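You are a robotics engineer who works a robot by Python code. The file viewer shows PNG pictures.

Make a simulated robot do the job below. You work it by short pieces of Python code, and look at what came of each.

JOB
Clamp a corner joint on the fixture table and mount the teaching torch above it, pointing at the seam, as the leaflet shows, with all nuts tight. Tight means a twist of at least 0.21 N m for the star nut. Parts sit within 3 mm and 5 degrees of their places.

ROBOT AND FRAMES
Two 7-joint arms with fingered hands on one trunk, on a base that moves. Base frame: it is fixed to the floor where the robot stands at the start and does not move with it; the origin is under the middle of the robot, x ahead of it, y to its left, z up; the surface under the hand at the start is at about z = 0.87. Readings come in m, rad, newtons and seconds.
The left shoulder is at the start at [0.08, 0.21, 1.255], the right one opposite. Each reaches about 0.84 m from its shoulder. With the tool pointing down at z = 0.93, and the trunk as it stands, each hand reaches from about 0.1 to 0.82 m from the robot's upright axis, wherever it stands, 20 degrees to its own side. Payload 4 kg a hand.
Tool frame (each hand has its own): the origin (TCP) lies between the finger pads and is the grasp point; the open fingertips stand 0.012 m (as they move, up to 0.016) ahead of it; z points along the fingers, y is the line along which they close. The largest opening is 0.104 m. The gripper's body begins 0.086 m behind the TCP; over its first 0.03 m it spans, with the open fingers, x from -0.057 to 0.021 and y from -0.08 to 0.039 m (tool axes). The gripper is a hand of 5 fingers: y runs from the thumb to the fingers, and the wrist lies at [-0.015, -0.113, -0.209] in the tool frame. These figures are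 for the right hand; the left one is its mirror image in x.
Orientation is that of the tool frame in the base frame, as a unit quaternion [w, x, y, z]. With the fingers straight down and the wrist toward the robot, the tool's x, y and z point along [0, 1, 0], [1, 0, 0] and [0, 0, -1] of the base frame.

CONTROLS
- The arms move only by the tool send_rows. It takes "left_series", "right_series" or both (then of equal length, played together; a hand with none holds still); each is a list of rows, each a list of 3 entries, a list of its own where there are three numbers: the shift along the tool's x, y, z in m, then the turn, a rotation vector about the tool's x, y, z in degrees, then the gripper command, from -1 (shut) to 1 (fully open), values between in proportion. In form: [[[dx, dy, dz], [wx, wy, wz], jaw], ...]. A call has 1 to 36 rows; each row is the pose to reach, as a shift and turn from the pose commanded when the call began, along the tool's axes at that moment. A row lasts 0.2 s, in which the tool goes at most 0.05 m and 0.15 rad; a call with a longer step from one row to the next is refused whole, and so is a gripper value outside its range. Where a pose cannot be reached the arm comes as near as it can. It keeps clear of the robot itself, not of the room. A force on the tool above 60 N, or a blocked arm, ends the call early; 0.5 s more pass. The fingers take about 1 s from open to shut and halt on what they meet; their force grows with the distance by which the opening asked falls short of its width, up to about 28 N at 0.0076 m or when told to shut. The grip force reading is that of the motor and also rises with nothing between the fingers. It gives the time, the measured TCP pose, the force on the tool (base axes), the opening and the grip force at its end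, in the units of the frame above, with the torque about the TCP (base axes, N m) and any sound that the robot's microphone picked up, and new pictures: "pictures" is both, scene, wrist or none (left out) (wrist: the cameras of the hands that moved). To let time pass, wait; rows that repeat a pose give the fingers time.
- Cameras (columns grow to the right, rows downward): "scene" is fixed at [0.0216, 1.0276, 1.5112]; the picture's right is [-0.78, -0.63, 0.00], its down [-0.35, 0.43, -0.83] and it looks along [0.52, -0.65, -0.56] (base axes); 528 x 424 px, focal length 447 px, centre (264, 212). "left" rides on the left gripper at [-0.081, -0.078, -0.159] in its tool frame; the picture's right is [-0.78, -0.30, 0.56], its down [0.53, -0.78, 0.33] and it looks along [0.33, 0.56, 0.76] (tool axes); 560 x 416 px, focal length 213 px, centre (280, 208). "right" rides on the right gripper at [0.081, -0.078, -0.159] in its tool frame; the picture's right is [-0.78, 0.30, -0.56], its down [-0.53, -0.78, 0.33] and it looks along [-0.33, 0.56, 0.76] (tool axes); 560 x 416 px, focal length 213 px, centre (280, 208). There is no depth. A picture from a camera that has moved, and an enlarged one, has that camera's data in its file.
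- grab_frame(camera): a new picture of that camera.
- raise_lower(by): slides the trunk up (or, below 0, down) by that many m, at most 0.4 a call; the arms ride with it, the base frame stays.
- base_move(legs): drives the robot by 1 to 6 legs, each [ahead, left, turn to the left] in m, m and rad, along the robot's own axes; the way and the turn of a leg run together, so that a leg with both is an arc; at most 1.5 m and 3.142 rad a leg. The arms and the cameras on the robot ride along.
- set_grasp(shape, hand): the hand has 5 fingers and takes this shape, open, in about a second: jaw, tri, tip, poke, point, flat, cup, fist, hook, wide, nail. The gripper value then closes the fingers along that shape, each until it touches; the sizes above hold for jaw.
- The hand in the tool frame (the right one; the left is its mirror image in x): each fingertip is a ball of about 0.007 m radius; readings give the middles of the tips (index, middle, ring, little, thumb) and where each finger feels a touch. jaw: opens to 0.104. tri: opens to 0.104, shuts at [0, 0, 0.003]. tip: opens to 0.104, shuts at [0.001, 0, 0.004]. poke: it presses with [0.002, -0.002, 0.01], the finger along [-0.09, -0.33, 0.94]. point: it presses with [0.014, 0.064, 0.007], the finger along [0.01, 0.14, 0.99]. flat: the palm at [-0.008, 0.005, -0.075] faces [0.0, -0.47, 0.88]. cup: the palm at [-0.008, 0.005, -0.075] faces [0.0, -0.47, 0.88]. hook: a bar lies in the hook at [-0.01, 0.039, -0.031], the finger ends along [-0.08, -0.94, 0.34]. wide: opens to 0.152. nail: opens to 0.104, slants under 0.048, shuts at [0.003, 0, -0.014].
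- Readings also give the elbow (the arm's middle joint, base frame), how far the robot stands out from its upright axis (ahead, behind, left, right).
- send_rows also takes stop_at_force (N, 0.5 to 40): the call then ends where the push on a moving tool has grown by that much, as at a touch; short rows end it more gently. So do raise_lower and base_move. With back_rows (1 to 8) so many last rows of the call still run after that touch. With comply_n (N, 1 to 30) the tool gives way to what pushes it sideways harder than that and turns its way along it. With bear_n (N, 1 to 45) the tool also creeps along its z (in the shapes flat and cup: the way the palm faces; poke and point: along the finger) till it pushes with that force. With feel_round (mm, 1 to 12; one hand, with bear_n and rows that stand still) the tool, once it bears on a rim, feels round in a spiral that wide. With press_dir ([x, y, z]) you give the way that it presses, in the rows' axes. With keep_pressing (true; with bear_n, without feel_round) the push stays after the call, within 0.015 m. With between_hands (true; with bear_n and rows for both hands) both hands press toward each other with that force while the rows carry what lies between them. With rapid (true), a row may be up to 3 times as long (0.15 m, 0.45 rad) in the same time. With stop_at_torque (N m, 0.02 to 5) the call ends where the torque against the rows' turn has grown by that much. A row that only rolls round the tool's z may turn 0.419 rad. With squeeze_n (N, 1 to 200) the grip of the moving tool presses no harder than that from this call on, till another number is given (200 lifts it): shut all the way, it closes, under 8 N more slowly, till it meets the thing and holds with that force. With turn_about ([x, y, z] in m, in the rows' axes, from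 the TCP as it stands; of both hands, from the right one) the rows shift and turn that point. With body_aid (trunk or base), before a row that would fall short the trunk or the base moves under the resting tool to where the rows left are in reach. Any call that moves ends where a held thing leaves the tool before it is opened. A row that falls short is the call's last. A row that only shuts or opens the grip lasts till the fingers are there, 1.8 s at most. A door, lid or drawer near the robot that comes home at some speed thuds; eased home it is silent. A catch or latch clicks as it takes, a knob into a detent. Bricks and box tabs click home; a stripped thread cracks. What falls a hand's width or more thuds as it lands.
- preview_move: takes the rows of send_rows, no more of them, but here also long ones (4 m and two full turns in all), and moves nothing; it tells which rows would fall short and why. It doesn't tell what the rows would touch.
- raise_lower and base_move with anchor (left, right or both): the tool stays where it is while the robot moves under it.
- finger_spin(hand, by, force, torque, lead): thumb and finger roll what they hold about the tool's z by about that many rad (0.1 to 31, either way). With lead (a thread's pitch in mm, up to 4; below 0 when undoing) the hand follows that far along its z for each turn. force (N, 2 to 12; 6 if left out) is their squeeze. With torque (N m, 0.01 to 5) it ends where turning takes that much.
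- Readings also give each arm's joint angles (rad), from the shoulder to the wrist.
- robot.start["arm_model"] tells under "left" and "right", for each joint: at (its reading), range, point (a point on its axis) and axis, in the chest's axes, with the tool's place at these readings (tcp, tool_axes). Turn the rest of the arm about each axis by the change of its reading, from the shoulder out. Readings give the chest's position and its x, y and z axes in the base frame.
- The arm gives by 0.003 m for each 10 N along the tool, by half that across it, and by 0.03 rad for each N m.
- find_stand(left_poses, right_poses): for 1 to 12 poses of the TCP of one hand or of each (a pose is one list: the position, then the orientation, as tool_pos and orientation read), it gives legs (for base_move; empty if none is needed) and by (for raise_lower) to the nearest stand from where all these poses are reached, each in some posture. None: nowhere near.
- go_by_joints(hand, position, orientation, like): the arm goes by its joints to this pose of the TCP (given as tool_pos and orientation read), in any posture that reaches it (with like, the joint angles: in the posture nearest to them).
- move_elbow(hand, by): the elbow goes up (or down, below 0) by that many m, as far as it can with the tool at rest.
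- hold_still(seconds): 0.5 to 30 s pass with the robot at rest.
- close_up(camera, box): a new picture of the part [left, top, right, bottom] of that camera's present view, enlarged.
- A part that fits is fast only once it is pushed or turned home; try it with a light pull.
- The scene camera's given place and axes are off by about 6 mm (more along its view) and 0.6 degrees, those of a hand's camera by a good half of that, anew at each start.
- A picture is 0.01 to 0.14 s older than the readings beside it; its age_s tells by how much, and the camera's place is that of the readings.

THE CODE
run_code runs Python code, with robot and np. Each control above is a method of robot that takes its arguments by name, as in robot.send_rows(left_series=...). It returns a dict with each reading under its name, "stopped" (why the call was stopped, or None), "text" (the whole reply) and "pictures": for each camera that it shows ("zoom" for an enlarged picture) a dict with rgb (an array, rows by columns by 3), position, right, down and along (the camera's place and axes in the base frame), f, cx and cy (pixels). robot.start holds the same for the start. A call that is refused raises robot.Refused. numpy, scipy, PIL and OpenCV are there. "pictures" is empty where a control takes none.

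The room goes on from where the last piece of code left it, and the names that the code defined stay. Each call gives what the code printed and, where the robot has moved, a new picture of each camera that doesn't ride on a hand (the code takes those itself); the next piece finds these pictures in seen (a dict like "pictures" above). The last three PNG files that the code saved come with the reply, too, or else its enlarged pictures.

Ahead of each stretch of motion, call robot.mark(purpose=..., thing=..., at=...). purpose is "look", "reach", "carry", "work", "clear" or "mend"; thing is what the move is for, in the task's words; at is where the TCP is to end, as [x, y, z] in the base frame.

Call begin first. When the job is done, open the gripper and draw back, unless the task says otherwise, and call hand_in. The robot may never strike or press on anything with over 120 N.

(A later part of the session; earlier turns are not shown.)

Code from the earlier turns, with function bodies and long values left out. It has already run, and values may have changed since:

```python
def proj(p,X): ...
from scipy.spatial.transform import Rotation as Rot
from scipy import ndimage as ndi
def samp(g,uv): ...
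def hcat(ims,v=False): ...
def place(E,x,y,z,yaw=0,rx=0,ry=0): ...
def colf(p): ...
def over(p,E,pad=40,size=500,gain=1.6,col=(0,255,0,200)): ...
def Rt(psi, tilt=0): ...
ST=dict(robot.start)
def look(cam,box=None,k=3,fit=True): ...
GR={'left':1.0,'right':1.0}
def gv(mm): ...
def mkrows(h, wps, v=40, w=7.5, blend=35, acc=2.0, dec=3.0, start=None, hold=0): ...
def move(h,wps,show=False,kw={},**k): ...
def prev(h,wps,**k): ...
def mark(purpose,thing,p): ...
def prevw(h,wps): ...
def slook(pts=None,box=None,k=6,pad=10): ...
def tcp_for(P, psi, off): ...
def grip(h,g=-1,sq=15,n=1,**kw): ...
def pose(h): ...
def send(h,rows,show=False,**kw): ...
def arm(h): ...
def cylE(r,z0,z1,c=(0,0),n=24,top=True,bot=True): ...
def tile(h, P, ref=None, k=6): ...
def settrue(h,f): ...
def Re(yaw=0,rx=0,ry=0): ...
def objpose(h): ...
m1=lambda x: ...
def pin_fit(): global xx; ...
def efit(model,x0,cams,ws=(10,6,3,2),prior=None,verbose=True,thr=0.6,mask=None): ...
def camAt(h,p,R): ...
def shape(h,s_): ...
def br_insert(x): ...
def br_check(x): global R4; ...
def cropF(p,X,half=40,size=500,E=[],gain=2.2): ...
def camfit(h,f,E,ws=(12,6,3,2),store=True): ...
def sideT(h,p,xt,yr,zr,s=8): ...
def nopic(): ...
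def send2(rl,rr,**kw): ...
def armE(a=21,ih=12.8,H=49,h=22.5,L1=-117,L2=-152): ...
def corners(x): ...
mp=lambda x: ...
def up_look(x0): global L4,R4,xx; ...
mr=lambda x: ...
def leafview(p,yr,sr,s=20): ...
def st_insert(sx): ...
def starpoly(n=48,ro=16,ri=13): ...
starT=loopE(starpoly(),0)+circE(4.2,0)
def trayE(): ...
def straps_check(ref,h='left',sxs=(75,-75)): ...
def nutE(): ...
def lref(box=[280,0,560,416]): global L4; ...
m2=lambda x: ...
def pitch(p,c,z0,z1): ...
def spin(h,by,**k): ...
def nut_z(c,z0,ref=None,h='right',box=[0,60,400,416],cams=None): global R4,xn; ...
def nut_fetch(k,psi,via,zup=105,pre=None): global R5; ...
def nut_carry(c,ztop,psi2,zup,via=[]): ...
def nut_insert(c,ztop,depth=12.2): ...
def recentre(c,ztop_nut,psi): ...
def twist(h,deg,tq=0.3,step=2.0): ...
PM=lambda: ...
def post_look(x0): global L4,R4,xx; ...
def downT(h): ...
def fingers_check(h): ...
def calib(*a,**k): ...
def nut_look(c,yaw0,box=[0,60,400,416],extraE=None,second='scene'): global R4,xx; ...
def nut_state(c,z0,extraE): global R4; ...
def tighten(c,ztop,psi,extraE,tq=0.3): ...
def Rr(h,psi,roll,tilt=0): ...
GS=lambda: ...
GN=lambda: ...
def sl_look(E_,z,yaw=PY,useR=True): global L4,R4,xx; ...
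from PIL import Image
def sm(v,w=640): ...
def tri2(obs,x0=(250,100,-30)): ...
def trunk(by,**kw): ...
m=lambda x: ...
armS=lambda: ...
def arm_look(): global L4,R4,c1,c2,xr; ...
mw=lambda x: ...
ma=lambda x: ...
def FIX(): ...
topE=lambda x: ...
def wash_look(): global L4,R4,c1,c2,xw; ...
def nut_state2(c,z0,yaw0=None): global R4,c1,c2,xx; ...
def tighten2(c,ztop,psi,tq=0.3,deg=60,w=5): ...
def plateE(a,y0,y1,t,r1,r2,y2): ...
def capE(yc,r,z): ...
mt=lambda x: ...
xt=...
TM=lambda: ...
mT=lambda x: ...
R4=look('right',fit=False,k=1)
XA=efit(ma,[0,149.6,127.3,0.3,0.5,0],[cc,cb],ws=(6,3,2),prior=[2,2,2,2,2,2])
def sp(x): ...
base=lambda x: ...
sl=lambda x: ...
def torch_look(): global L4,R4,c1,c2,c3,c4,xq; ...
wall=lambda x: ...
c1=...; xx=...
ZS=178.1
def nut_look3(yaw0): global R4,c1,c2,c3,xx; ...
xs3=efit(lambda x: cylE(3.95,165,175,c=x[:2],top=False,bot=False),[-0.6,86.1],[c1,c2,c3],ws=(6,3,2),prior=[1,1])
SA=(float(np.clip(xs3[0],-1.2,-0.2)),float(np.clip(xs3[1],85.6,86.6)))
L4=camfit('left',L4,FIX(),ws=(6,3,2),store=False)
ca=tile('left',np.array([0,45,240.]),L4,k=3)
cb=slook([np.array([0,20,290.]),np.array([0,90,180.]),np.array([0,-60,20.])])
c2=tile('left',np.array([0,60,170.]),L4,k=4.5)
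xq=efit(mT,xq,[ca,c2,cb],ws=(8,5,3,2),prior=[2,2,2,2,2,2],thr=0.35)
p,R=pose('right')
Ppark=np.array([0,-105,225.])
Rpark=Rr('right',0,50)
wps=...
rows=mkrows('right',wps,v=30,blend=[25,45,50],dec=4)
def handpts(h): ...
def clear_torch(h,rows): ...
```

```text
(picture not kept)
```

```python
r=move('right',wps,v=30,blend=[25,45,50],dec=4); arm('right')
SA=(-0.35,86.65); psiL=6
PL=tcp_for((*SA,190.4-2.8),psiL,(0,-0.3,0))
mark('reach','star nut',PL)
shape('left','tip')
wpl=[((-2,150,285),Rr('left',4,12),gv(50)),(PL+[0,2,62],Rt(psiL),gv(42)),(PL+[0,0,24],Rt(psiL),None)]
rows=mkrows('left',wpl,v=28,blend=[45,20],dec=4,hold=1); print(clear_torch('left',rows)); print(robot.preview_move(left_series=rows)['text'])
r=send('left',rows); arm('left')
def lnut(z0,yaw0=None,extra=True):
    global L4,R4,xx,c1,c2,c3
    L4=look('left'); L4=camfit('left',L4,FIX(),ws=(6,3,2),store=False); settrue('left',L4)
    R4=look('right'); R4=camfit('right',R4,FIX(),ws=(6,3,2),store=False); settrue('right',R4)
    c1=tile('left',np.array([*SA,z0-8]),L4); c2=tile('right',np.array([*SA,z0-10]),R4); c3=slook([np.array([*SA,z0-10])])
    mm=lambda x: place(nutE(),*x[:4]); best=None
    for y0 in (np.arange(0,60,10) if yaw0 is None else [yaw0]):
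        x=efit(mm,[*SA,z0,y0],[c1,c2],ws=(12,6,3,2),prior=[0.7,0.7,1.5,10],thr=0.35,verbose=False); sc=0
        for cc in (c1,):
            cf=colf(cc); G=np.sqrt(sum(ndi.gaussian_gradient_magnitude(k_,1.2)**2 for k_ in cf))
            pts=np.array([proj(cc,(e[0]+e[1])/2000) for e in place(starT,*x[:4])]); sc+=np.log(0.2+samp(G,pts)).mean()
        if best is None or sc>best[0]: best=(sc,x)
    xx=best[1]; print('nut',xx.round(2))
    hcat([hcat([over(cc,mm(xx),size=380,gain=2.5) for cc in (c1,c2,c3)]),hcat([sm(L4,570),sm(R4,570)])],v=True).save('a.png')
lnut(190.4,-24)
```

```text
right F [  -0.2 -105.2  224.8] inn [-0.3 -0.5 -0.5] ypr [-0.1  0.  50. ] f [ 0.3 -0.1  0.5] tq [-0.02 -0.03 -0.01] w 56.1 gf 0.1 t 808.0
  q [1.391, 0.993, -1.593, 2.035, 1.286, -0.792, 0.819] elbow [-345. -449.  270.] touch None
left F [  0.5 287.3 260.2] inn [ 0.4 -1.  -0.2] ypr [  0.9  -0.  -44.6] f [ 0.1 -0.3 -0.3] tq [0.   0.03 0.  ] w 96.9 gf 0.0 t 808.9
[[-0.0004, 0.0584, 0.0024], [0.0091, -0.0035, -0.0425], [0.025, -0.0064, -0.0549], [0.0362, -0.0076, -0.0614], [0.0001, -0.0593, 0.0017]]
[234, 214, 187, 160, 133, 106, 80, 56, 38, 30, 27, 27, 27]
every row is in reach
left fingertips at the last pose, as now bent (base frame): [[0.613, 0.461, 1.116], [0.55, 0.459, 1.163], [0.544, 0.474, 1.172], [0.541, 0.485, 1.18], [0.497, 0.44, 1.115]]
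left F [  0.1  85.5 210.8] inn [ 0.3 -2.3 -1.6] ypr [6.  0.1 0.1] f [-0.3 -0.5  0.1] tq [0.02 0.02 0.02] w 40.8 gf 0.1 t 812.8
  q [0.52, 1.677, -1.696, 2.018, 0.958, -1.461, 1.682] elbow [-125.  384.  467.] touch None
gridfit left 9 res 0.08 dpos [-0.89  0.84  0.86] drot [ 2.  -2.6 -0.8]
[-0.08 -0.06 -0.2   0.02 -0.03 -0.01] med px 0.14 n 260
true [ -0.4  85.6 211.3] shift [-0.5  0.   0.5] [5.99 0.24 0.26]
gridfit right 12 res 0.05 dpos [0.24 1.11 0.6 ] drot [ 0.1 -0.  -0.4]
[-0.03 -0.06 -0.18  0.02 -0.02  0.  ] med px 0.14 n 293
true [  -0.2 -105.8  225. ] shift [-0.1 -0.6  0.3] [-0.14 -0.03 50.13]
nut [ -0.35  86.78 190.27 -23.52]
at 813 s; pictures: scene, a.png
```

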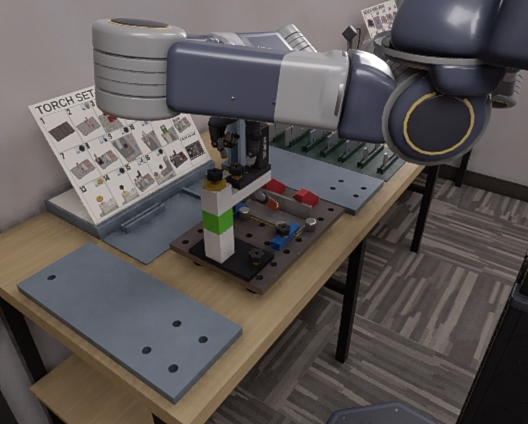

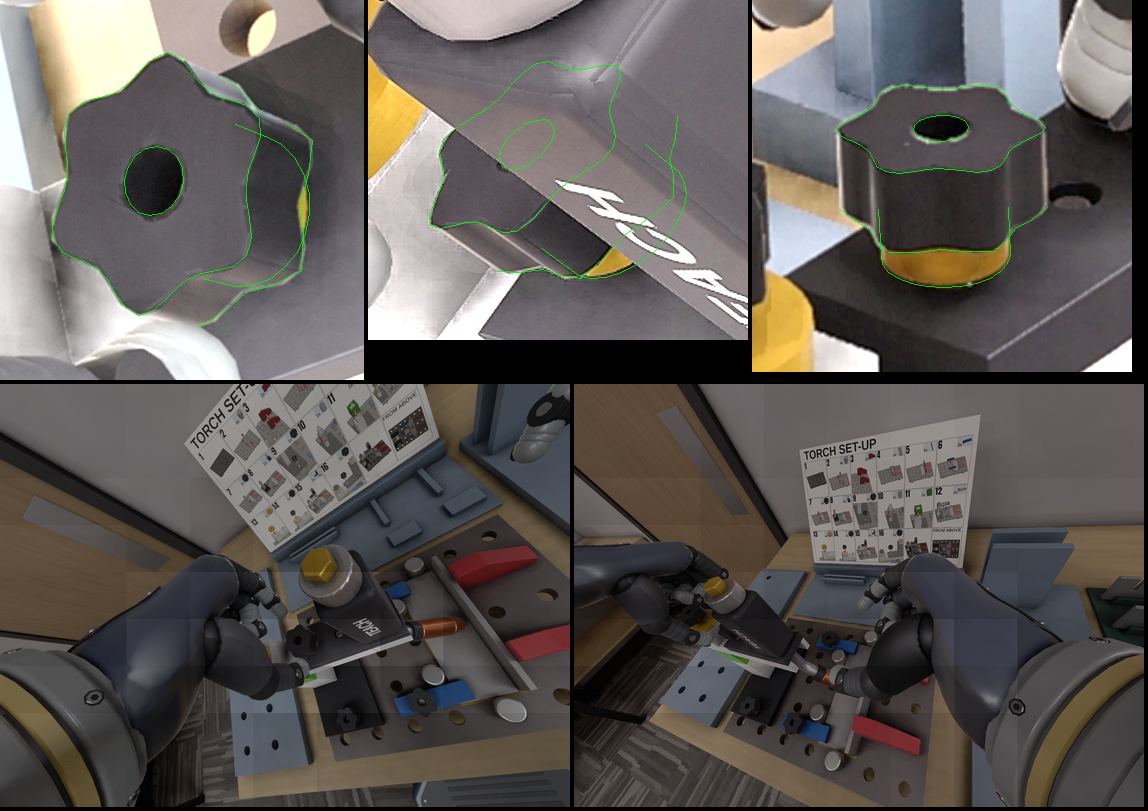

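```python
SA=(-0.35,86.75); PL=tcp_for((*SA,190.3-2.8),6.4,(0,0.3,0))
r=move('left',[(PL+[0,0,14],Rt(6.4),None),(PL,Rt(6.4),None)],v=4.5,blend=4,acc=1,dec=3,hold=1,kw=dict(stop_at_force=3)); arm('left')
lnut(190.3,-23.5)
```

```text
left F [ -0.9  86.9 187.2] inn [-0.4  0.4 -0.7] ypr [ 6.4 -0.2  0. ] f [ 0.9 -0.3 -0.3] tq [-0.   -0.01  0.01] w 40.8 gf 0.1 t 814.8
  q [0.52, 1.646, -1.752, 2.011, 0.911, -1.431, 1.712] elbow [-123.  385.  454.] touch None
gridfit left 9 res 0.05 dpos [1.3  1.24 0.45] drot [0.7 1.2 0.7]
[ 0.18  0.03 -0.22 -0.    0.05  0.  ] med px 0.12 n 249
true [ -0.2  87.7 188. ] shift [0.7 0.8 0.9] [ 6.46 -0.3   0.06]
gridfit right 11 res 0.05 dpos [0.21 1.13 0.58] drot [ 0.1 -0.1 -0.4]
[-0.04  0.01 -0.07 -0.   -0.02 -0.  ] med px 0.15 n 312
true [  -0.3 -105.9  225. ] shift [-0.1 -0.  -0. ] [-0.13 -0.02 50.15]
nut [ -0.12  86.92 190.23 -23.69]
at 815 s; pictures: scene, a.png
```

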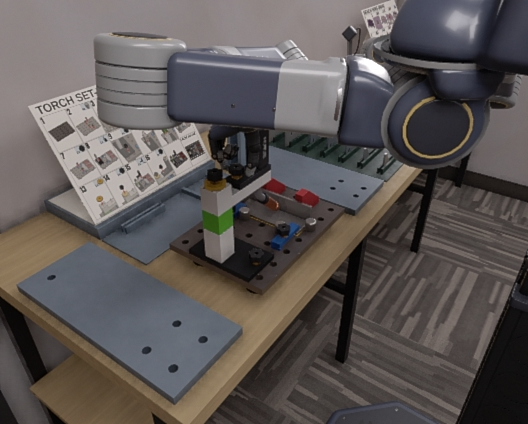

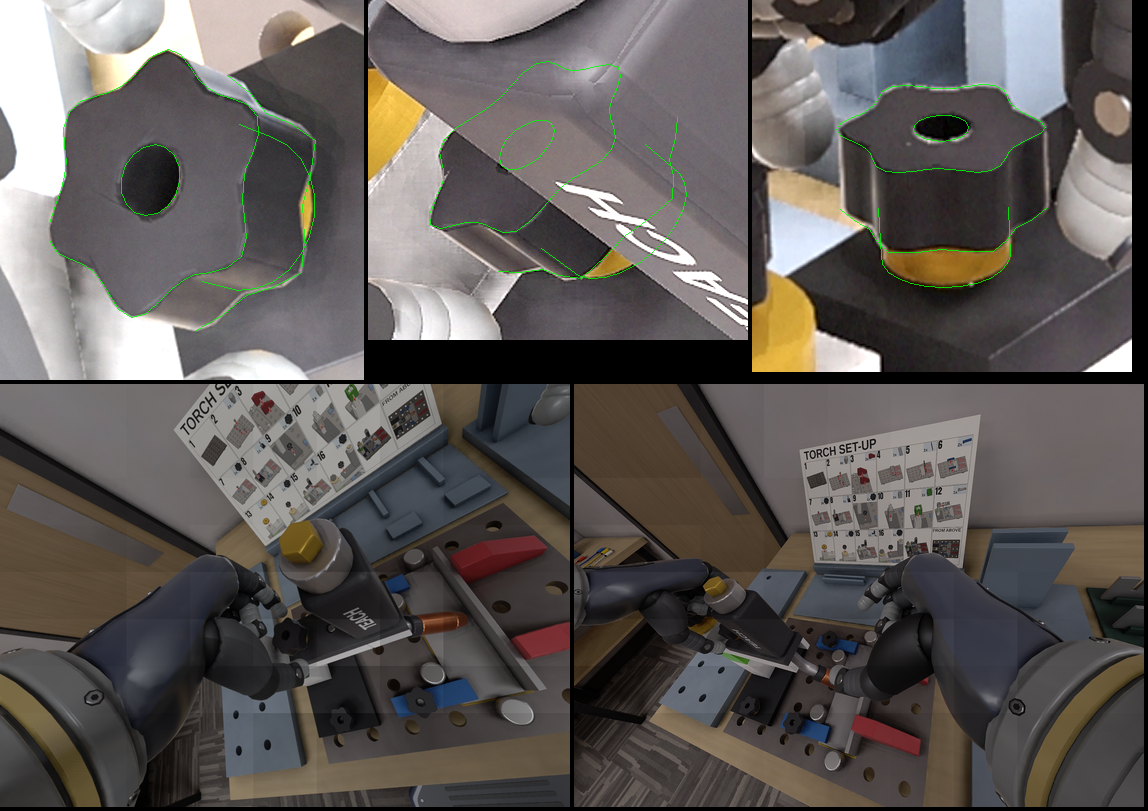

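```python
def arm_state(show=True):
    global XA,xq
    cs=[tile('left',np.array([0,30,160.]),L4,k=3),tile('right',np.array([0,40,160.]),R4,k=4),slook([np.array([0,170,180.]),np.array([0,-10,120.]),np.array([0,-60,10.])])]
    XA=efit(ma,XA,cs,ws=(6,3,2),prior=[1,1,0.5,2,0.5,0.5]); xq=efit(mT,xq,cs,ws=(8,5,3,2),prior=[2,2,1,2,1,1],thr=0.35)
    Rq_=Re(*xq[3:6]); print('handle axis',(xq[:3]+Rq_@[0,-67.9,0]).round(1),'nozzle',(xq[:3]+Rq_@[0,-141.5,-142.5]).round(1))
    if show: hcat([over(c,ma(XA)+mT(xq),size=480,gain=1.7) for c in cs]).save('b.png')
arm_state(False)
mark('work','star nut',(*SA,184))
r=spin('left',15.0,lead=1.25,force=6,torque=0.06); arm('left'); print([l for l in r['text'].split('\n') if not l.startswith(('left_','right_'))])
lnut(187.5); arm_state()
```

```text
[  0.19 149.75 127.48  -0.62   0.17   0.53] med px 0.4 n 591
[ -0.71  87.2  165.16  -0.19   0.46   0.27] med px 0.37 n 420
handle axis [ -0.9  19.3 164.6] nozzle [ -1.8 -53.2  21.5]
STOPPED the twist at the wrist rose to the torque asked for
  | fingers rolled: 14.678 strokes: 21 stopped: the twist at the wrist rose to the torque asked for
{'stopped': 'the twist at the wrist rose to the torque asked for', 't': 859.1, 'fingers rolled': 14.678, 'strokes': 21}
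left F [ -0.1  87.1 184.4]  ypr [ 6.5 -0.3  0.1] f [0.1 0.2 0.2] tq [ 0.01 -0.   -0.01] w 36.6 gf 0.0 t 859.1
  q [0.518, 1.639, -1.759, 2.007, 0.902, -1.428, 1.714] elbow [-119.  384.  456.] touch None
['t: 859.1', 'trunk travel left (down, up): [-0.715, 0.125]', 'robot x, y, heading: [0.1119, 0.3431, 0.064]', 'stands out: [0.508, 0.27, 0.441, 0.541]', 'chest position: [0.1113, 0.3436, 1.3361]', 'chest axes: [[0.9977, 0.0682, -0.0023], [-0.0682, 0.9977, 0.0005], [0.0023, -0.0003, 1.0]]', 'fingers rolled: 14.678', 'strokes: 21', 'stopped: the twist at the wrist rose to the torque asked for']
gridfit left 8 res 0.05 dpos [-0.22  0.28  0.64] drot [ 0.3 -0.6 -2. ]
[ 0.01 -0.03 -0.18  0.02 -0.    0.  ] med px 0.15 n 262
true [ -0.2  87.4 185.2] shift [-0.   0.3  0.8] [ 6.46 -0.24  0.08]
gridfit right 11 res 0.03 dpos [0.24 1.13 0.65] drot [ 0.  -0.2 -0.4]
[ 0.02  0.13 -0.01 -0.03 -0.    0.  ] med px 0.15 n 316
true [  -0.4 -105.9  225. ] shift [-0.1 -0.  -0. ] [-0.14  0.   50.16]
nut [  0.02  86.92 186.43  57.45]
[  0.26 149.76 127.37  -0.43   0.15   0.51] med px 0.39 n 635
[ -0.37  87.19 165.14  -0.09   0.41   0.17] med px 0.39 n 425
handle axis [ -0.5  19.3 164.7] nozzle [ -1.  -53.3  21.6]
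at 859 s; pictures: scene, a.png, b.png
```

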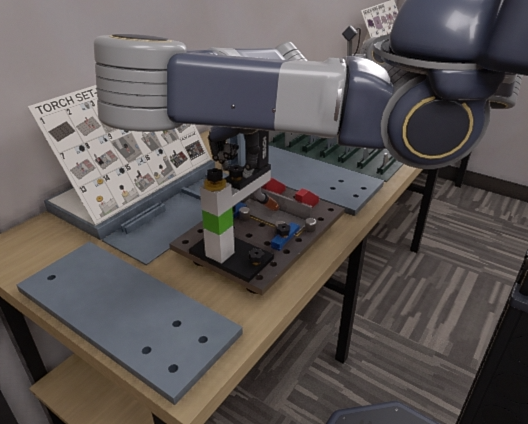

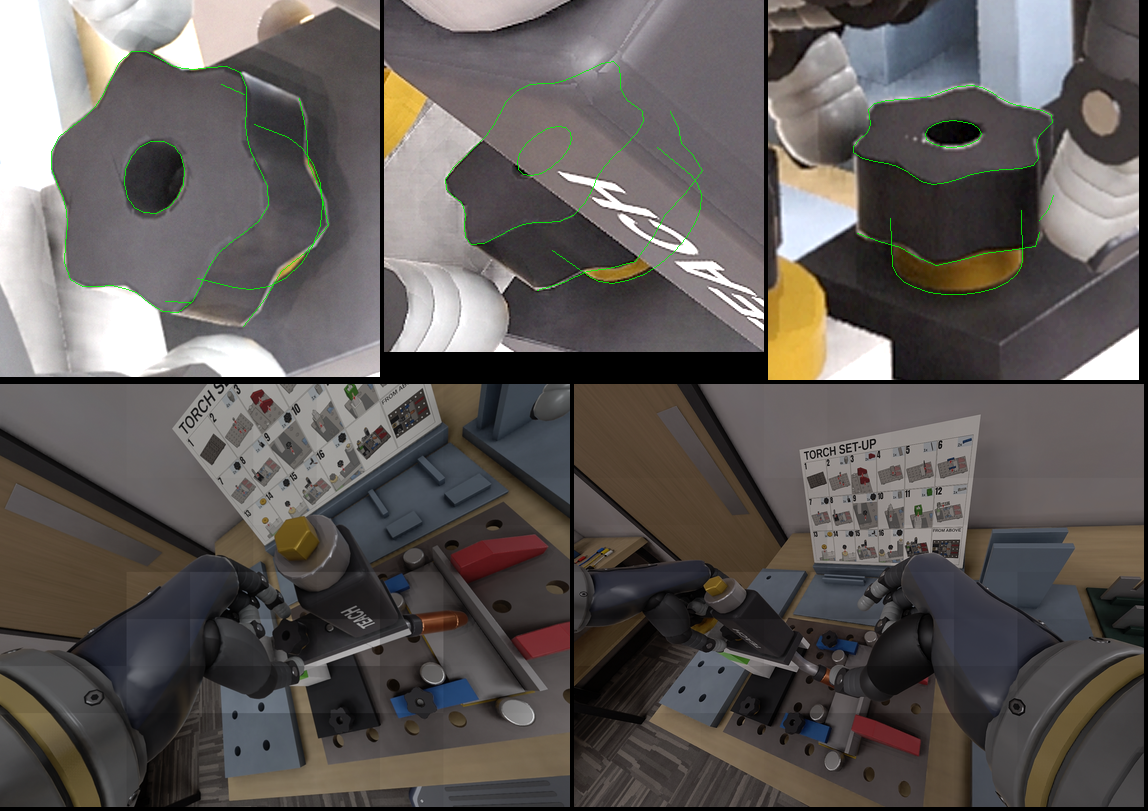

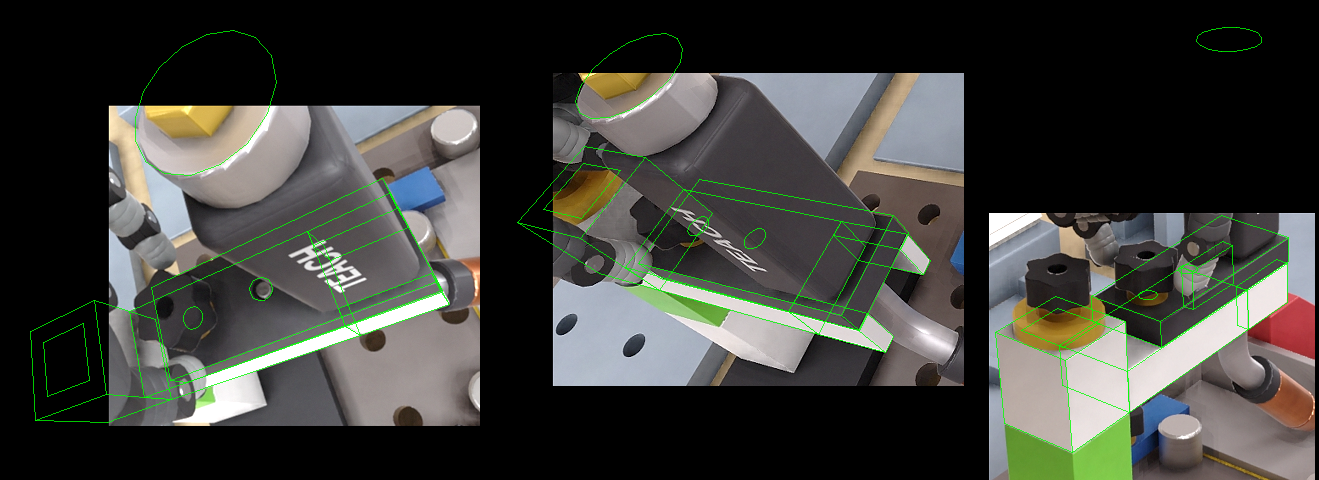

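```python
def tightenL(c,ztop,psi,tq=0.3,deg=60,w=5,step=2.5,go=True):
    P=tcp_for((*c,ztop-3.0),psi,(0,0.0,0)); g=gv(41); GR['left']=g
    rows=[[[0,0,0],[0,0,0],g]]+mkrows('left',[(P,psi)],v=4,w=w,acc=1,dec=2,hold=1)
    print('clear',clear_torch('left',rows),clear_torch('left',mkrows('left',[(P,psi-deg)],w=10)))
    if not go: return
    send('left',rows); grip('left',-1,26); arm('left')
    return twist('left',deg,tq,step)
tightenL((-0.1,86.9),186.4,27.5,go=False)
prevw('left',[((0,87,183.4),Rt(27.5)),((0,87,183.4),Rt(-2)),((0,87,183.4),Rt(-33))])
nopic()
```

```text
clear [25, 24, 22, 20, 16, 14, 13, 13] [26, 27, 23, 19, 15, 11, 10]
every row is in reach
left fingertips at the last pose, as now bent (base frame): [[0.576, 0.437, 1.085], [0.557, 0.461, 1.14], [0.562, 0.476, 1.148], [0.568, 0.487, 1.154], [0.534, 0.467, 1.086]]
at 859 s; pictures: scene, n.png
```

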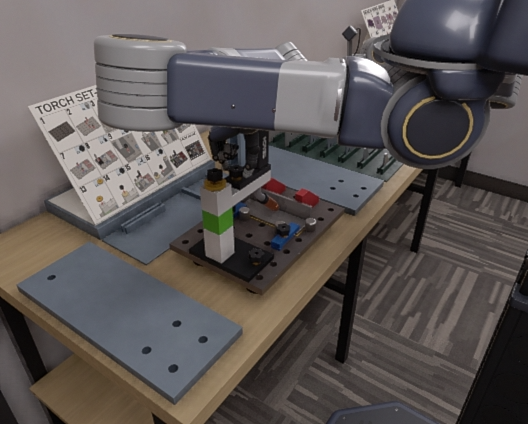

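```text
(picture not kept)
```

```python
r=tightenL((-0.1,86.9),186.4,27.5,tq=0.3,deg=60)
lnut(186.2); arm_state(False)
```

```text
clear [25, 24, 22, 20, 16, 14, 13, 13] [26, 27, 23, 19, 15, 11, 10]
left F [ -0.1  86.3 182.1] inn [-0.  -1.2 -2.6] ypr [27.4 -0.1 -0.1] f [-0.4 -0.5  0.1] tq [ 0.01 -0.02 -0.01] w 39.9 gf 0.0 t 861.0
left F [ -0.   86.8 182. ] inn [ 0.2  1.  -0.2] ypr [27.3 -0.1 -0.2] f [1.  0.4 0.1] tq [-0.01  0.01  0.02] w 21.6 gf 25.8 t 862.5
  q [0.367, 1.588, -1.747, 1.908, 0.948, -1.688, 2.04] elbow [-98. 346. 440.] touch [[0.0005, 0.0144, 0.0042], None, None, None, [0.0006, -0.0147, 0.0028]]
STOPPED stopped in row 23 (left hand): the torque grew by the amount asked; the commanded pose is now the measured one
  | stopped in row 23 (left hand): the torque grew by the amount asked; the commanded pose is now the measured one
left F [ -0.2  86.2 181.2]  ypr [-24.8   0.1  -0.1] f [-1.  -0.5  0.7] tq [0.01 0.03 0.27] w 21.3 gf 26.1 t 870.0
  q [0.731, 1.669, -1.805, 2.025, 0.963, -0.948, 1.119] elbow [-163.  434.  463.] touch [[-0.0009, 0.015, 0.0034], None, None, None, [0.0002, -0.0141, 0.003]]
gridfit left 11 res 0.06 dpos [0.43 0.39 0.26] drot [-1.3  1.3  0.7]
[ 0.37  0.13 -0.42 -0.06  0.07 -0.03] med px 0.16 n 283
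true [ -0.3  86.7 182.3] shift [-0.1  0.5  1. ] [-24.73   0.06  -0.13]
gridfit right 10 res 0.04 dpos [0.03 0.99 0.62] drot [ 0.3 -0.8 -0.5]
[-0.09 -0.08 -0.01  0.01 -0.03 -0.01] med px 0.16 n 310
true [  -0.5 -105.9  225.1] shift [-0.1  0.   0.1] [-0.14  0.01 50.14]
nut [ -0.83  87.05 186.38   8.77]
[  0.04 150.   127.6   -1.02   0.17   0.63] med px 0.41 n 600
[ -1.12  87.4  165.07  -0.81   0.37   0.13] med px 0.38 n 385
handle axis [ -2.1  19.5 164.6] nozzle [ -3.4 -53.2  21.7]
at 870 s; pictures: scene, a.png
```

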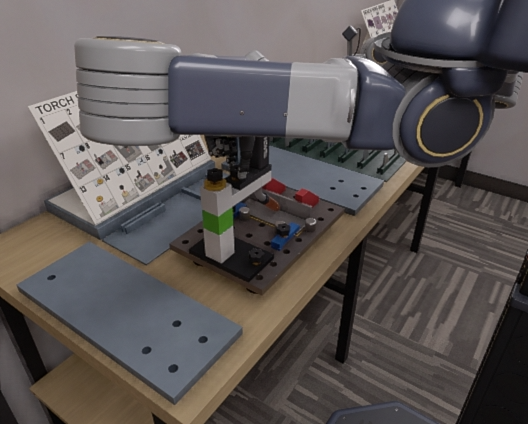

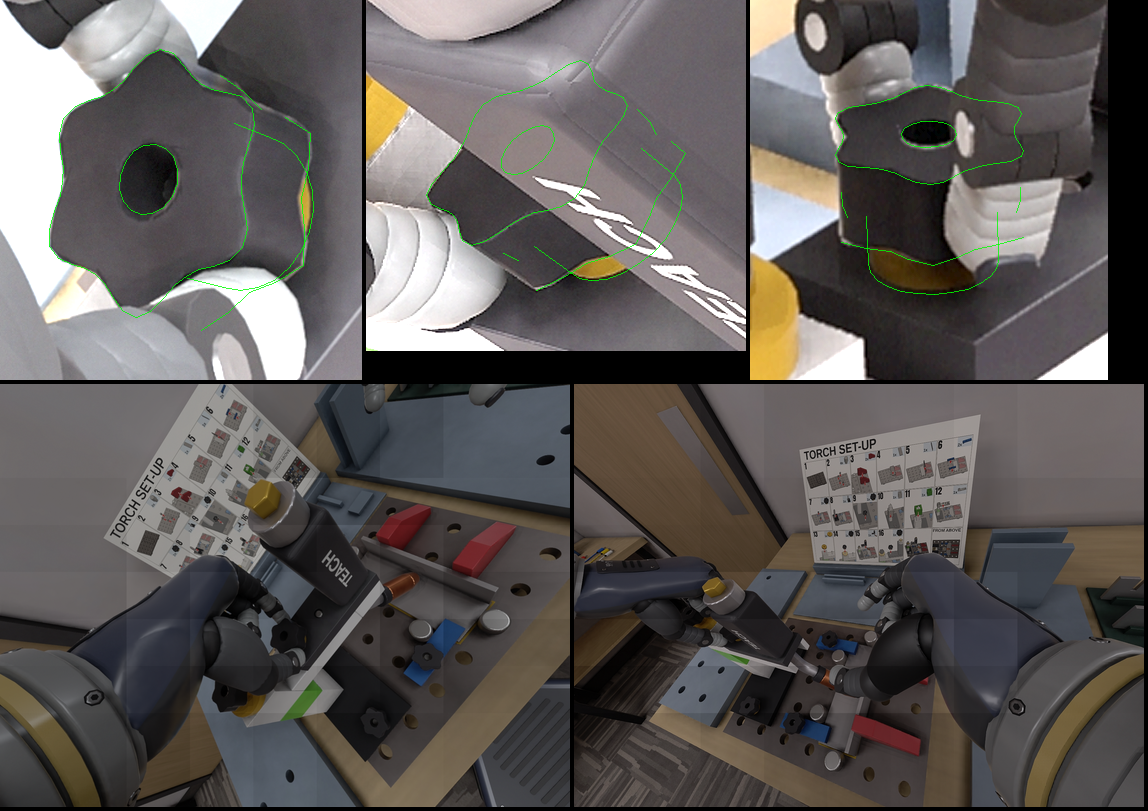

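```python
r=twist('left',10,0.08,2.5)
lnut(186.2); arm_state(False)
```

```text
STOPPED stopped in row 3 (left hand): the torque grew by the amount asked; the commanded pose is now the measured one
  | stopped in row 3 (left hand): the torque grew by the amount asked; the commanded pose is now the measured one
left F [  0.3  85.7 181.4]  ypr [-28.6  -0.2  -0.3] f [-0.7 -1.1  0.5] tq [-0.02  0.    0.32] w 21.3 gf 25.9 t 871.0
  q [0.749, 1.674, -1.805, 2.012, 1.011, -0.892, 1.014] elbow [-165.  441.  467.] touch [[-0.0008, 0.0151, 0.0035], None, None, None, [0.001, -0.0154, 0.0031]]
gridfit left 11 res 0.05 dpos [-0.5   1.48 -0.31] drot [-1.6  1.   0.3]
[ 0.51  0.2  -0.58 -0.09  0.11 -0.03] med px 0.15 n 270
true [ -0.3  86.7 182.3] shift [-0.6  0.9  0.9] [-28.68  -0.12  -0.18]
gridfit right 9 res 0.05 dpos [0.07 1.18 0.7 ] drot [-0.1 -0.7 -0.3]
[-0.12 -0.   -0.03  0.   -0.03 -0.  ] med px 0.16 n 307
true [  -0.5 -105.7  225.1] shift [0.  0.2 0. ] [-0.13  0.   50.12]
nut [ -0.89  87.06 186.38   5.45]
[ -0.03 150.09 127.61  -1.     0.19   0.69] med px 0.43 n 619
[ -1.11  87.4  165.08  -0.99   0.32   0.19] med px 0.42 n 377
handle axis [ -2.3  19.5 164.7] nozzle [ -4.  -53.3  21.8]
at 871 s; pictures: scene, a.png
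```

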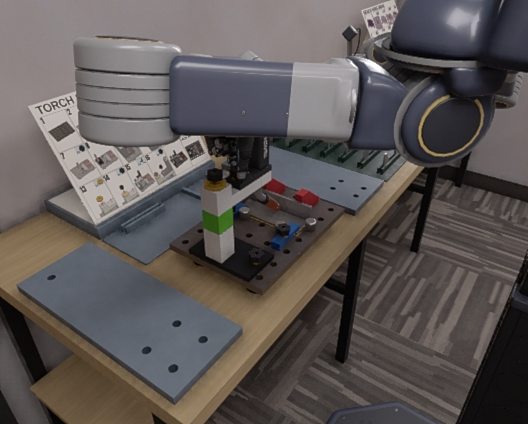

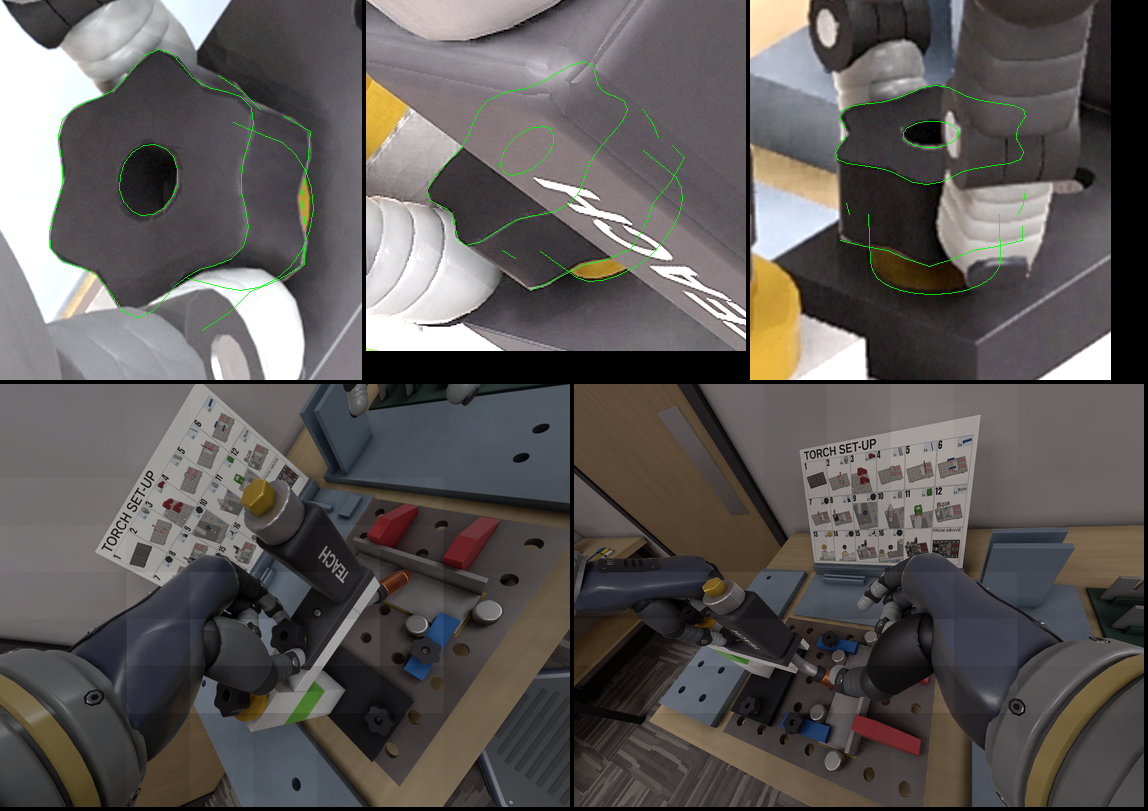

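```python
p,R=pose('left')
mark('clear','star nut',(-60,260,300))
r=send('left',[[[0,0,0],[0,0,0],gv(44)]]*3)
lnut(186.3,5.4); arm_state(True)
```

```text
left F [ -0.4  86.4 181.8] inn [-0.2 -0.5 -1.1] ypr [-28.9  -0.2  -0.2] f [-0.  0.  0.] tq [-0.01  0.    0.01] w 43.0 gf 0.1 t 872.8
gridfit left 11 res 0.08 dpos [ 0.94  0.85 -0.28] drot [-1.   2.  -0.8]
[ 0.5   0.2  -0.47 -0.08  0.12 -0.02] med px 0.14 n 282
true [ -0.5  86.8 182. ] shift [-0.1  0.3  0.3] [-29.23  -0.19  -0.19]
gridfit right 10 res 0.04 dpos [0.41 0.81 0.43] drot [ 1.   0.3 -0.2]
[-0.02 -0.15 -0.29  0.04 -0.01  0.  ] med px 0.17 n 302
true [  -0.2 -105.6  225.1] shift [ 0.3  0.1 -0. ] [-0.13 -0.04 50.13]
nut [ -0.79  87.07 186.23   5.6 ]
[ -0.13 150.06 127.48  -0.91   0.18   0.85] med px 0.44 n 593
[ -0.95  87.43 164.99  -0.93   0.28   0.22] med px 0.35 n 376
handle axis [ -2.1  19.5 164.7] nozzle [ -3.8 -53.3  21.8]
at 873 s; pictures: scene, a.png, b.png
```

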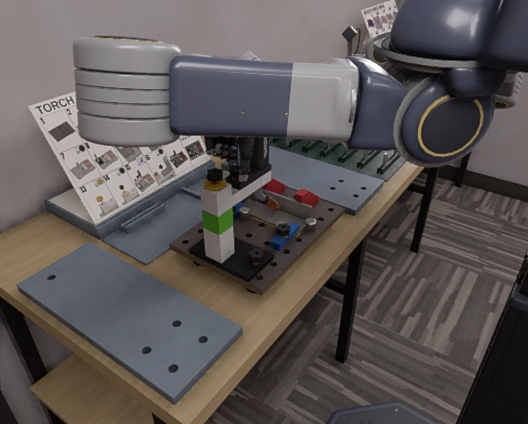

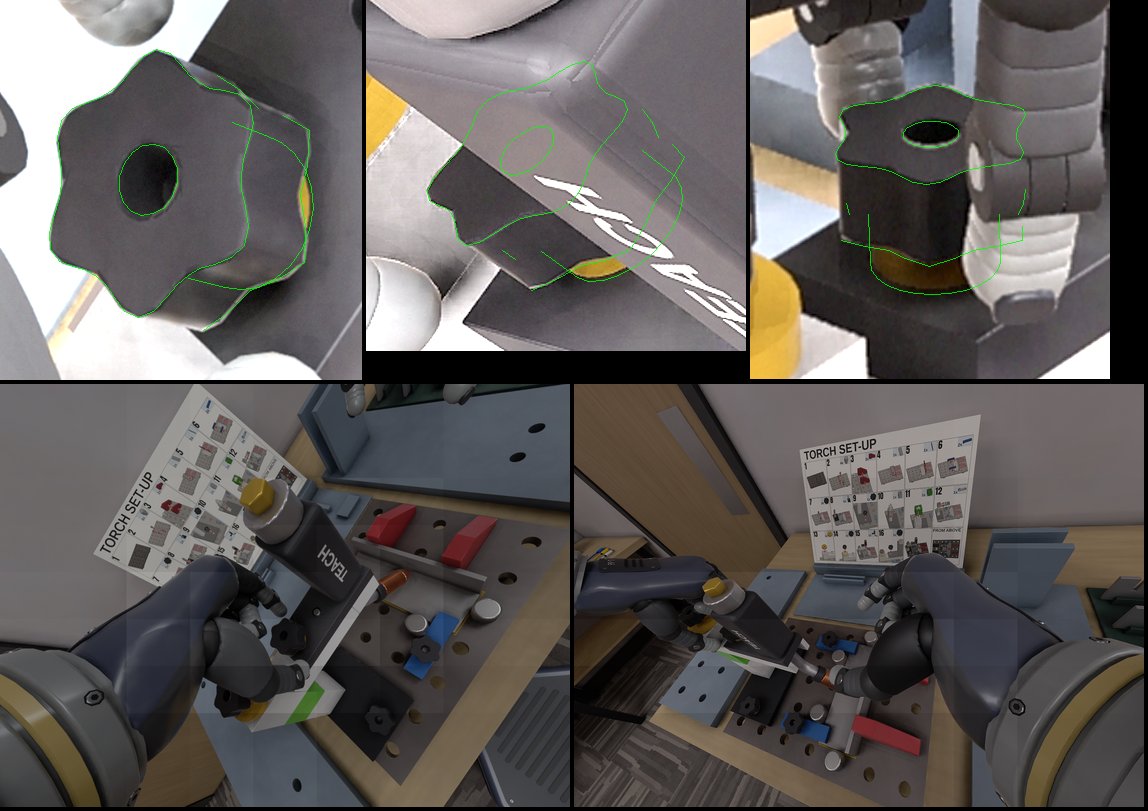

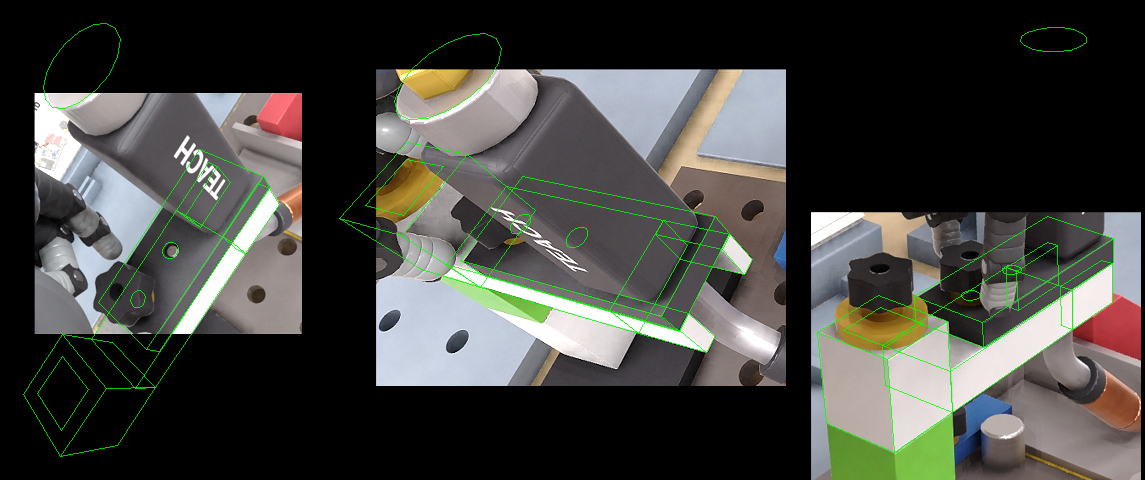

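```python
p,R=pose('left')
mark('mend','arm and teaching torch',p+R[:,1]*10)
r=move('left',[(p+R[:,1]*12,R,None)],v=2.5,acc=1,dec=1,kw=dict(stop_at_force=2)); arm('left')
if r['stopped']:
    r=send('left',[[[0,0,0],[0,0,0],GR['left']]]*14,bear_n=6.5,press_dir=[0,1,0]); arm('left')
lnut(186.3,5.6); arm_state(False)
```

```text
STOPPED stopped in row 6 (left hand): the force on the tool changed by as much as was asked; the commanded pose now lies on the row's line, as far along as the tool got
  | stopped in row 6 (left hand): the force on the tool changed by as much as was asked; the commanded pose now lies on the row's line, as far along as the tool got
left F [  8.4  80.5 182. ]  ypr [-29.3  -0.3  -0.2] f [-3.1  1.6  0.3] tq [0.04 0.02 0.04] w 43.7 gf 0.0 t 874.8
  q [0.723, 1.672, -1.799, 1.97, 1.037, -0.887, 0.983] elbow [-160.  430.  467.] touch [None, None, None, None, [0.0022, -0.026, 0.0023]]
left F [  9.2  81.3 181.1]  ypr [-29.3  -0.5  -0.2] f [-5.1  2.4  0.7] tq [0.   0.02 0.05] w 42.8 gf 0.0 t 877.8
  q [0.717, 1.669, -1.801, 1.96, 1.042, -0.887, 0.974] elbow [-158.  429.  462.] touch [None, None, None, None, [0.0009, -0.0246, 0.0031]]
gridfit left 11 res 0.07 dpos [-0.2   0.4   0.27] drot [-2.2  0.9  0.7]
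[ 0.36  0.22 -0.45 -0.08  0.09 -0.01] med px 0.15 n 262
true [  9.   81.4 181.9] shift [-0.2  0.2  0.8] [-29.22  -0.42  -0.23]
gridfit right 11 res 0.05 dpos [-0.27  1.27  0.48] drot [-0.5  0.5  0.4]
[ 0.03 -0.07 -0.28  0.02  0.01 -0.01] med px 0.16 n 301
true [  -1.  -104.9  225.4] shift [-0.8  0.7  0.4] [-0.12 -0.01 50.1 ]
nut [ -0.06  86.86 186.41   6.46]
[  0.25 149.77 127.46  -0.42   0.2    0.67] med px 0.42 n 598
[ -0.34  87.23 165.06  -0.38   0.27  -0.74] med px 0.49 n 381
handle axis [ -0.8  19.3 164.7] nozzle [  0.6 -53.6  21.9]
at 878 s; pictures: scene, a.png
```

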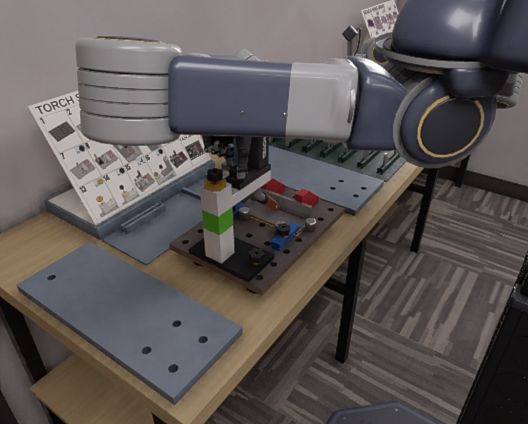

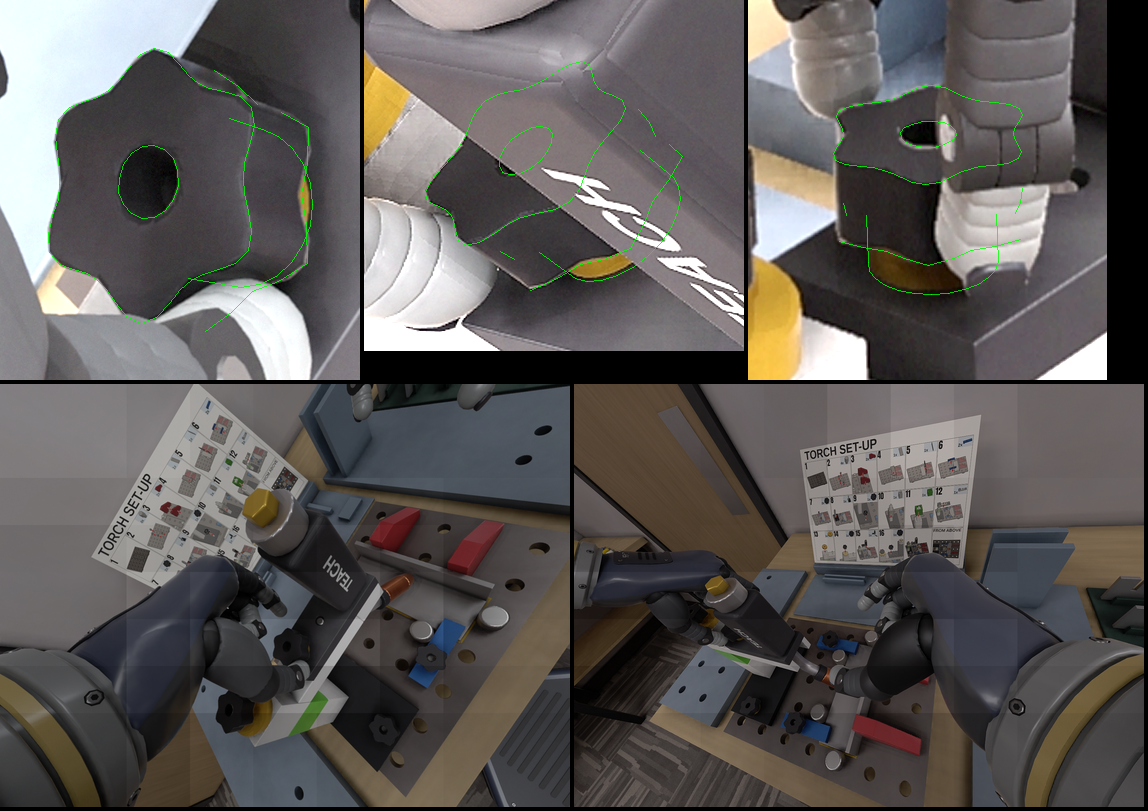

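```python
r=send('left',[[[0,0,0],[0,0,0],GR['left']]]*11,bear_n=6.5,press_dir=[0,1,0]); arm('left')
p,R=pose('left')
Pend=np.array([-70,290,290.]); Rend=Rr('left',-20,30)
mark('clear','star nut',Pend)
wpl=[(p-R[:,1]*8+[0,0,2],R,None),(p-R[:,1]*10+[0,4,75],R,None),(Pend,Rend,gv(80))]
rows=mkrows('left',wpl,v=26,blend=[4,30],acc=3,dec=4); print(clear_torch('left',rows)); pv=robot.preview_move(left_series=rows)['text']; print(pv)
p0,R0=pose('left'); print([ (p0+R0@(np.array(rw[0])*1000)).round(0).tolist() for rw in rows[:7]])
```

```text
left F [  7.6  81.3 181.9]  ypr [-29.3  -0.4  -0.1] f [-6.2  3.   0.2] tq [ 0.02 -0.01  0.02] w 41.7 gf 0.1 t 880.4
  q [0.723, 1.667, -1.799, 1.969, 1.038, -0.888, 0.979] elbow [-162.  428.  465.] touch [None, None, None, None, [0.0007, -0.0231, 0.0033]]
[13, 14, 15, 25, 40, 63, 88, 114, 138, 162, 186, 207, 222, 231, 234]
every row is in reach
left fingertips at the last pose, as now bent (base frame): [[0.5, 0.639, 1.192], [0.477, 0.679, 1.233], [0.479, 0.698, 1.231], [0.481, 0.71, 1.231], [0.444, 0.655, 1.193]]
[[4.0, 83.0, 183.0], [0.0, 86.0, 193.0], [-0.0, 87.0, 214.0], [-1.0, 90.0, 238.0], [-6.0, 105.0, 257.0], [-14.0, 128.0, 263.0], [-22.0, 151.0, 267.0]]
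at 880 s; pictures: scene
```

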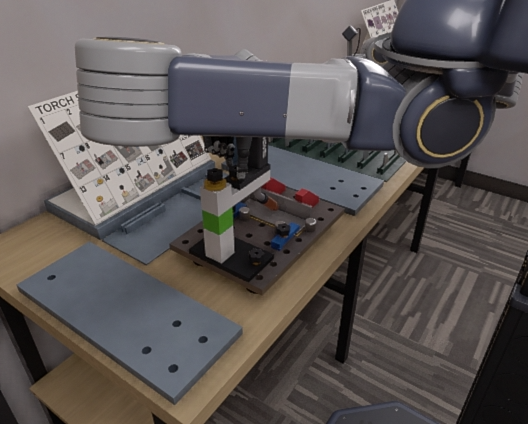

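```python
r=send('left',rows); arm('left')
L4=look('left'); L4=camfit('left',L4,FIX(),ws=(6,3,2),store=False)
R4=look('right'); R4=camfit('right',R4,FIX(),ws=(6,3,2),store=False)
arm_state(True)
S9=slook([np.array([-130,180,-20.]),np.array([130,180,0.]),np.array([130,-180,0.]),np.array([-130,-180,-20.]),np.array([0,20,295.])])
hcat([sm(L4,520),sm(R4,520),sm(S9,420)]).save('a.png')
```

```text
left F [-69.6 289.4 289.2] inn [ 0.8 -1.3 -1.6] ypr [-20.    0.1 -30. ] f [ 1.  -0.4  0. ] tq [ 0.03 -0.   -0.01] w 82.0 gf 0.0 t 884.3
  q [1.662, 1.398, -1.326, 1.881, 2.019, -1.246, 0.009] elbow [-414.  512.  373.] touch None
gridfit left 9 res 0.03 dpos [1.03 0.08 0.02] drot [-0.3  0.7  0.8]
[ 0.03 -0.08 -0.27 -0.03  0.02 -0.04] med px 0.2 n 294
gridfit right 11 res 0.04 dpos [-0.75  1.61 -0.25] drot [ 1.4 -0.2 -1.5]
[ 0.05 -0.16 -0.28  0.05  0.01 -0.  ] med px 0.14 n 304
[  0.47 149.77 127.32   0.     0.17   0.2 ] med px 0.39 n 407
[  0.34  87.24 165.04   0.03   0.34   0.19] med px 0.44 n 298
handle axis [  0.4  19.3 164.6] nozzle [ -0.1 -53.4  21.7]
at 884 s; pictures: scene, b.png, a.png
```

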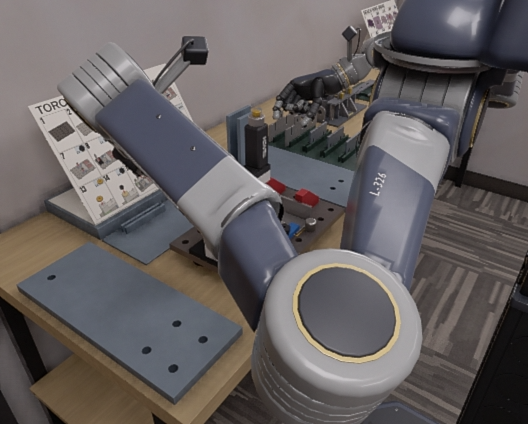

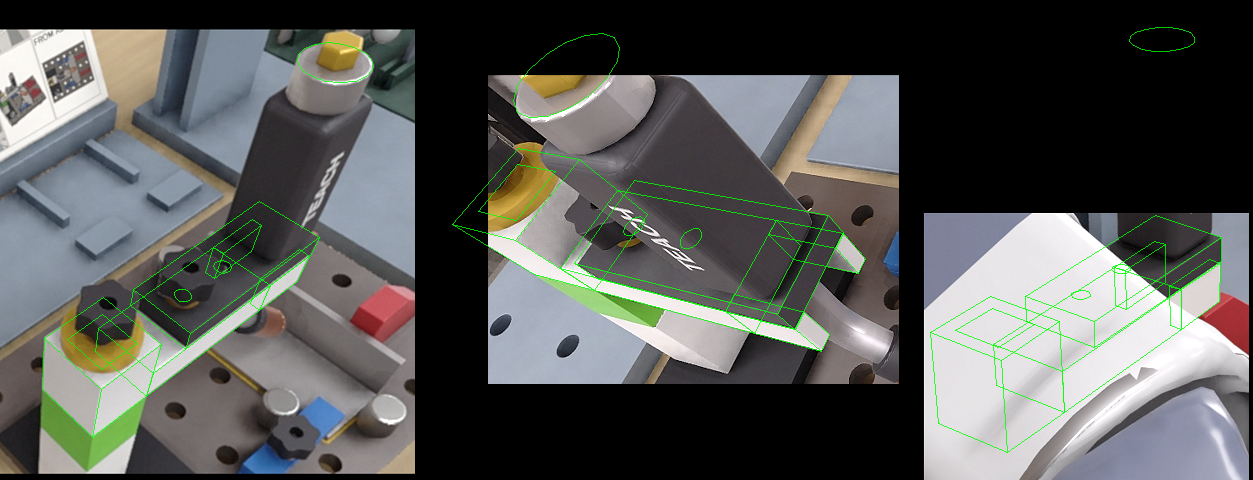

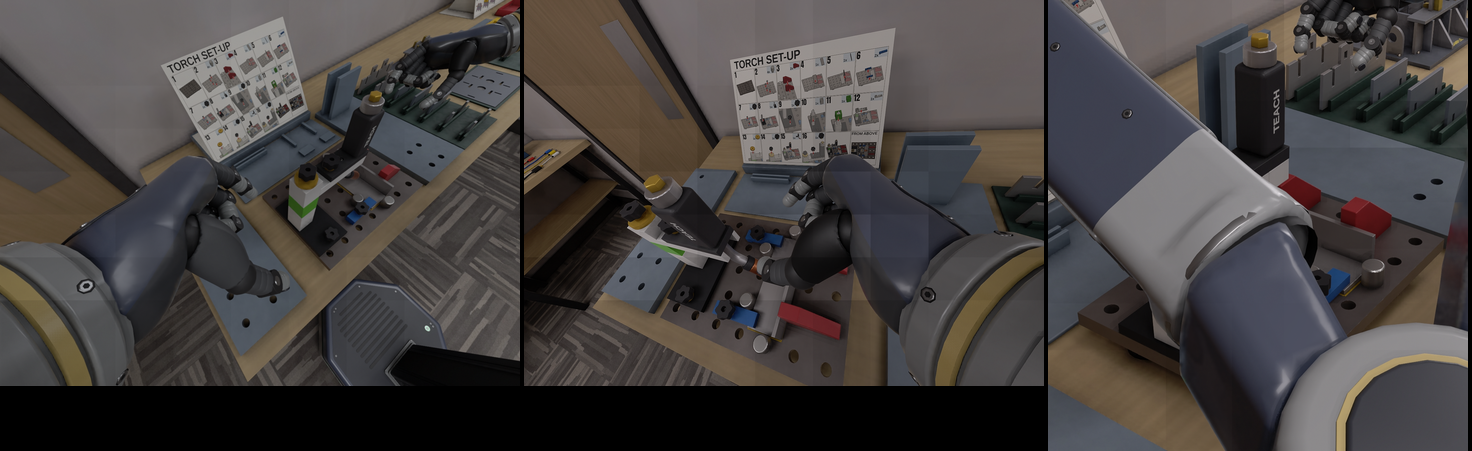

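```python
Pend=np.array([-70,-250,290.]); Rend=Rr('right',20,30)
mark('clear','fixture table',Pend)
r=move('right',[(Pend,Rend,gv(80))],v=28,acc=2,dec=3); arm('right')
L4=look('left'); L4=camfit('left',L4,FIX(),ws=(6,3,2),store=False)
R4=look('right'); R4=camfit('right',R4,FIX(),ws=(6,3,2),store=False)
ca=tile('left',np.array([0,30,80.]),L4,k=2.2); cb=tile('right',np.array([0,0,70.]),R4,k=2.2)
br=lambda c,g=1.7: Image.fromarray((255*np.clip(c['rgb']/255*g,0,1)**0.85).astype('uint8')).resize((760,565),Image.LANCZOS)
hcat([br(ca),br(cb)]).save('a.png')
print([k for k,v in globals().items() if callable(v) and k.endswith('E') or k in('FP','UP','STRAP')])
```

```text
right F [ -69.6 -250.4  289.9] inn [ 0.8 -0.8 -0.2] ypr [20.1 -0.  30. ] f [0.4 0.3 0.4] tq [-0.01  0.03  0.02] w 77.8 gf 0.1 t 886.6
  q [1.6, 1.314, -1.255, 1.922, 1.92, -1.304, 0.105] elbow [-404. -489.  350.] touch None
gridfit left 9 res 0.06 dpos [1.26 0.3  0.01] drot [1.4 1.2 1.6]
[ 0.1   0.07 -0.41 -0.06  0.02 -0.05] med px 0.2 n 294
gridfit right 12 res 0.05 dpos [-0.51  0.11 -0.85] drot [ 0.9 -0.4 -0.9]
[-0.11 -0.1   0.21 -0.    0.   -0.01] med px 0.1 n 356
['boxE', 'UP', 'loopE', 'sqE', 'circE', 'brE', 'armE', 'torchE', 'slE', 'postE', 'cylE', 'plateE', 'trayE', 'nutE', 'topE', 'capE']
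at 887 s; pictures: scene, a.png
```

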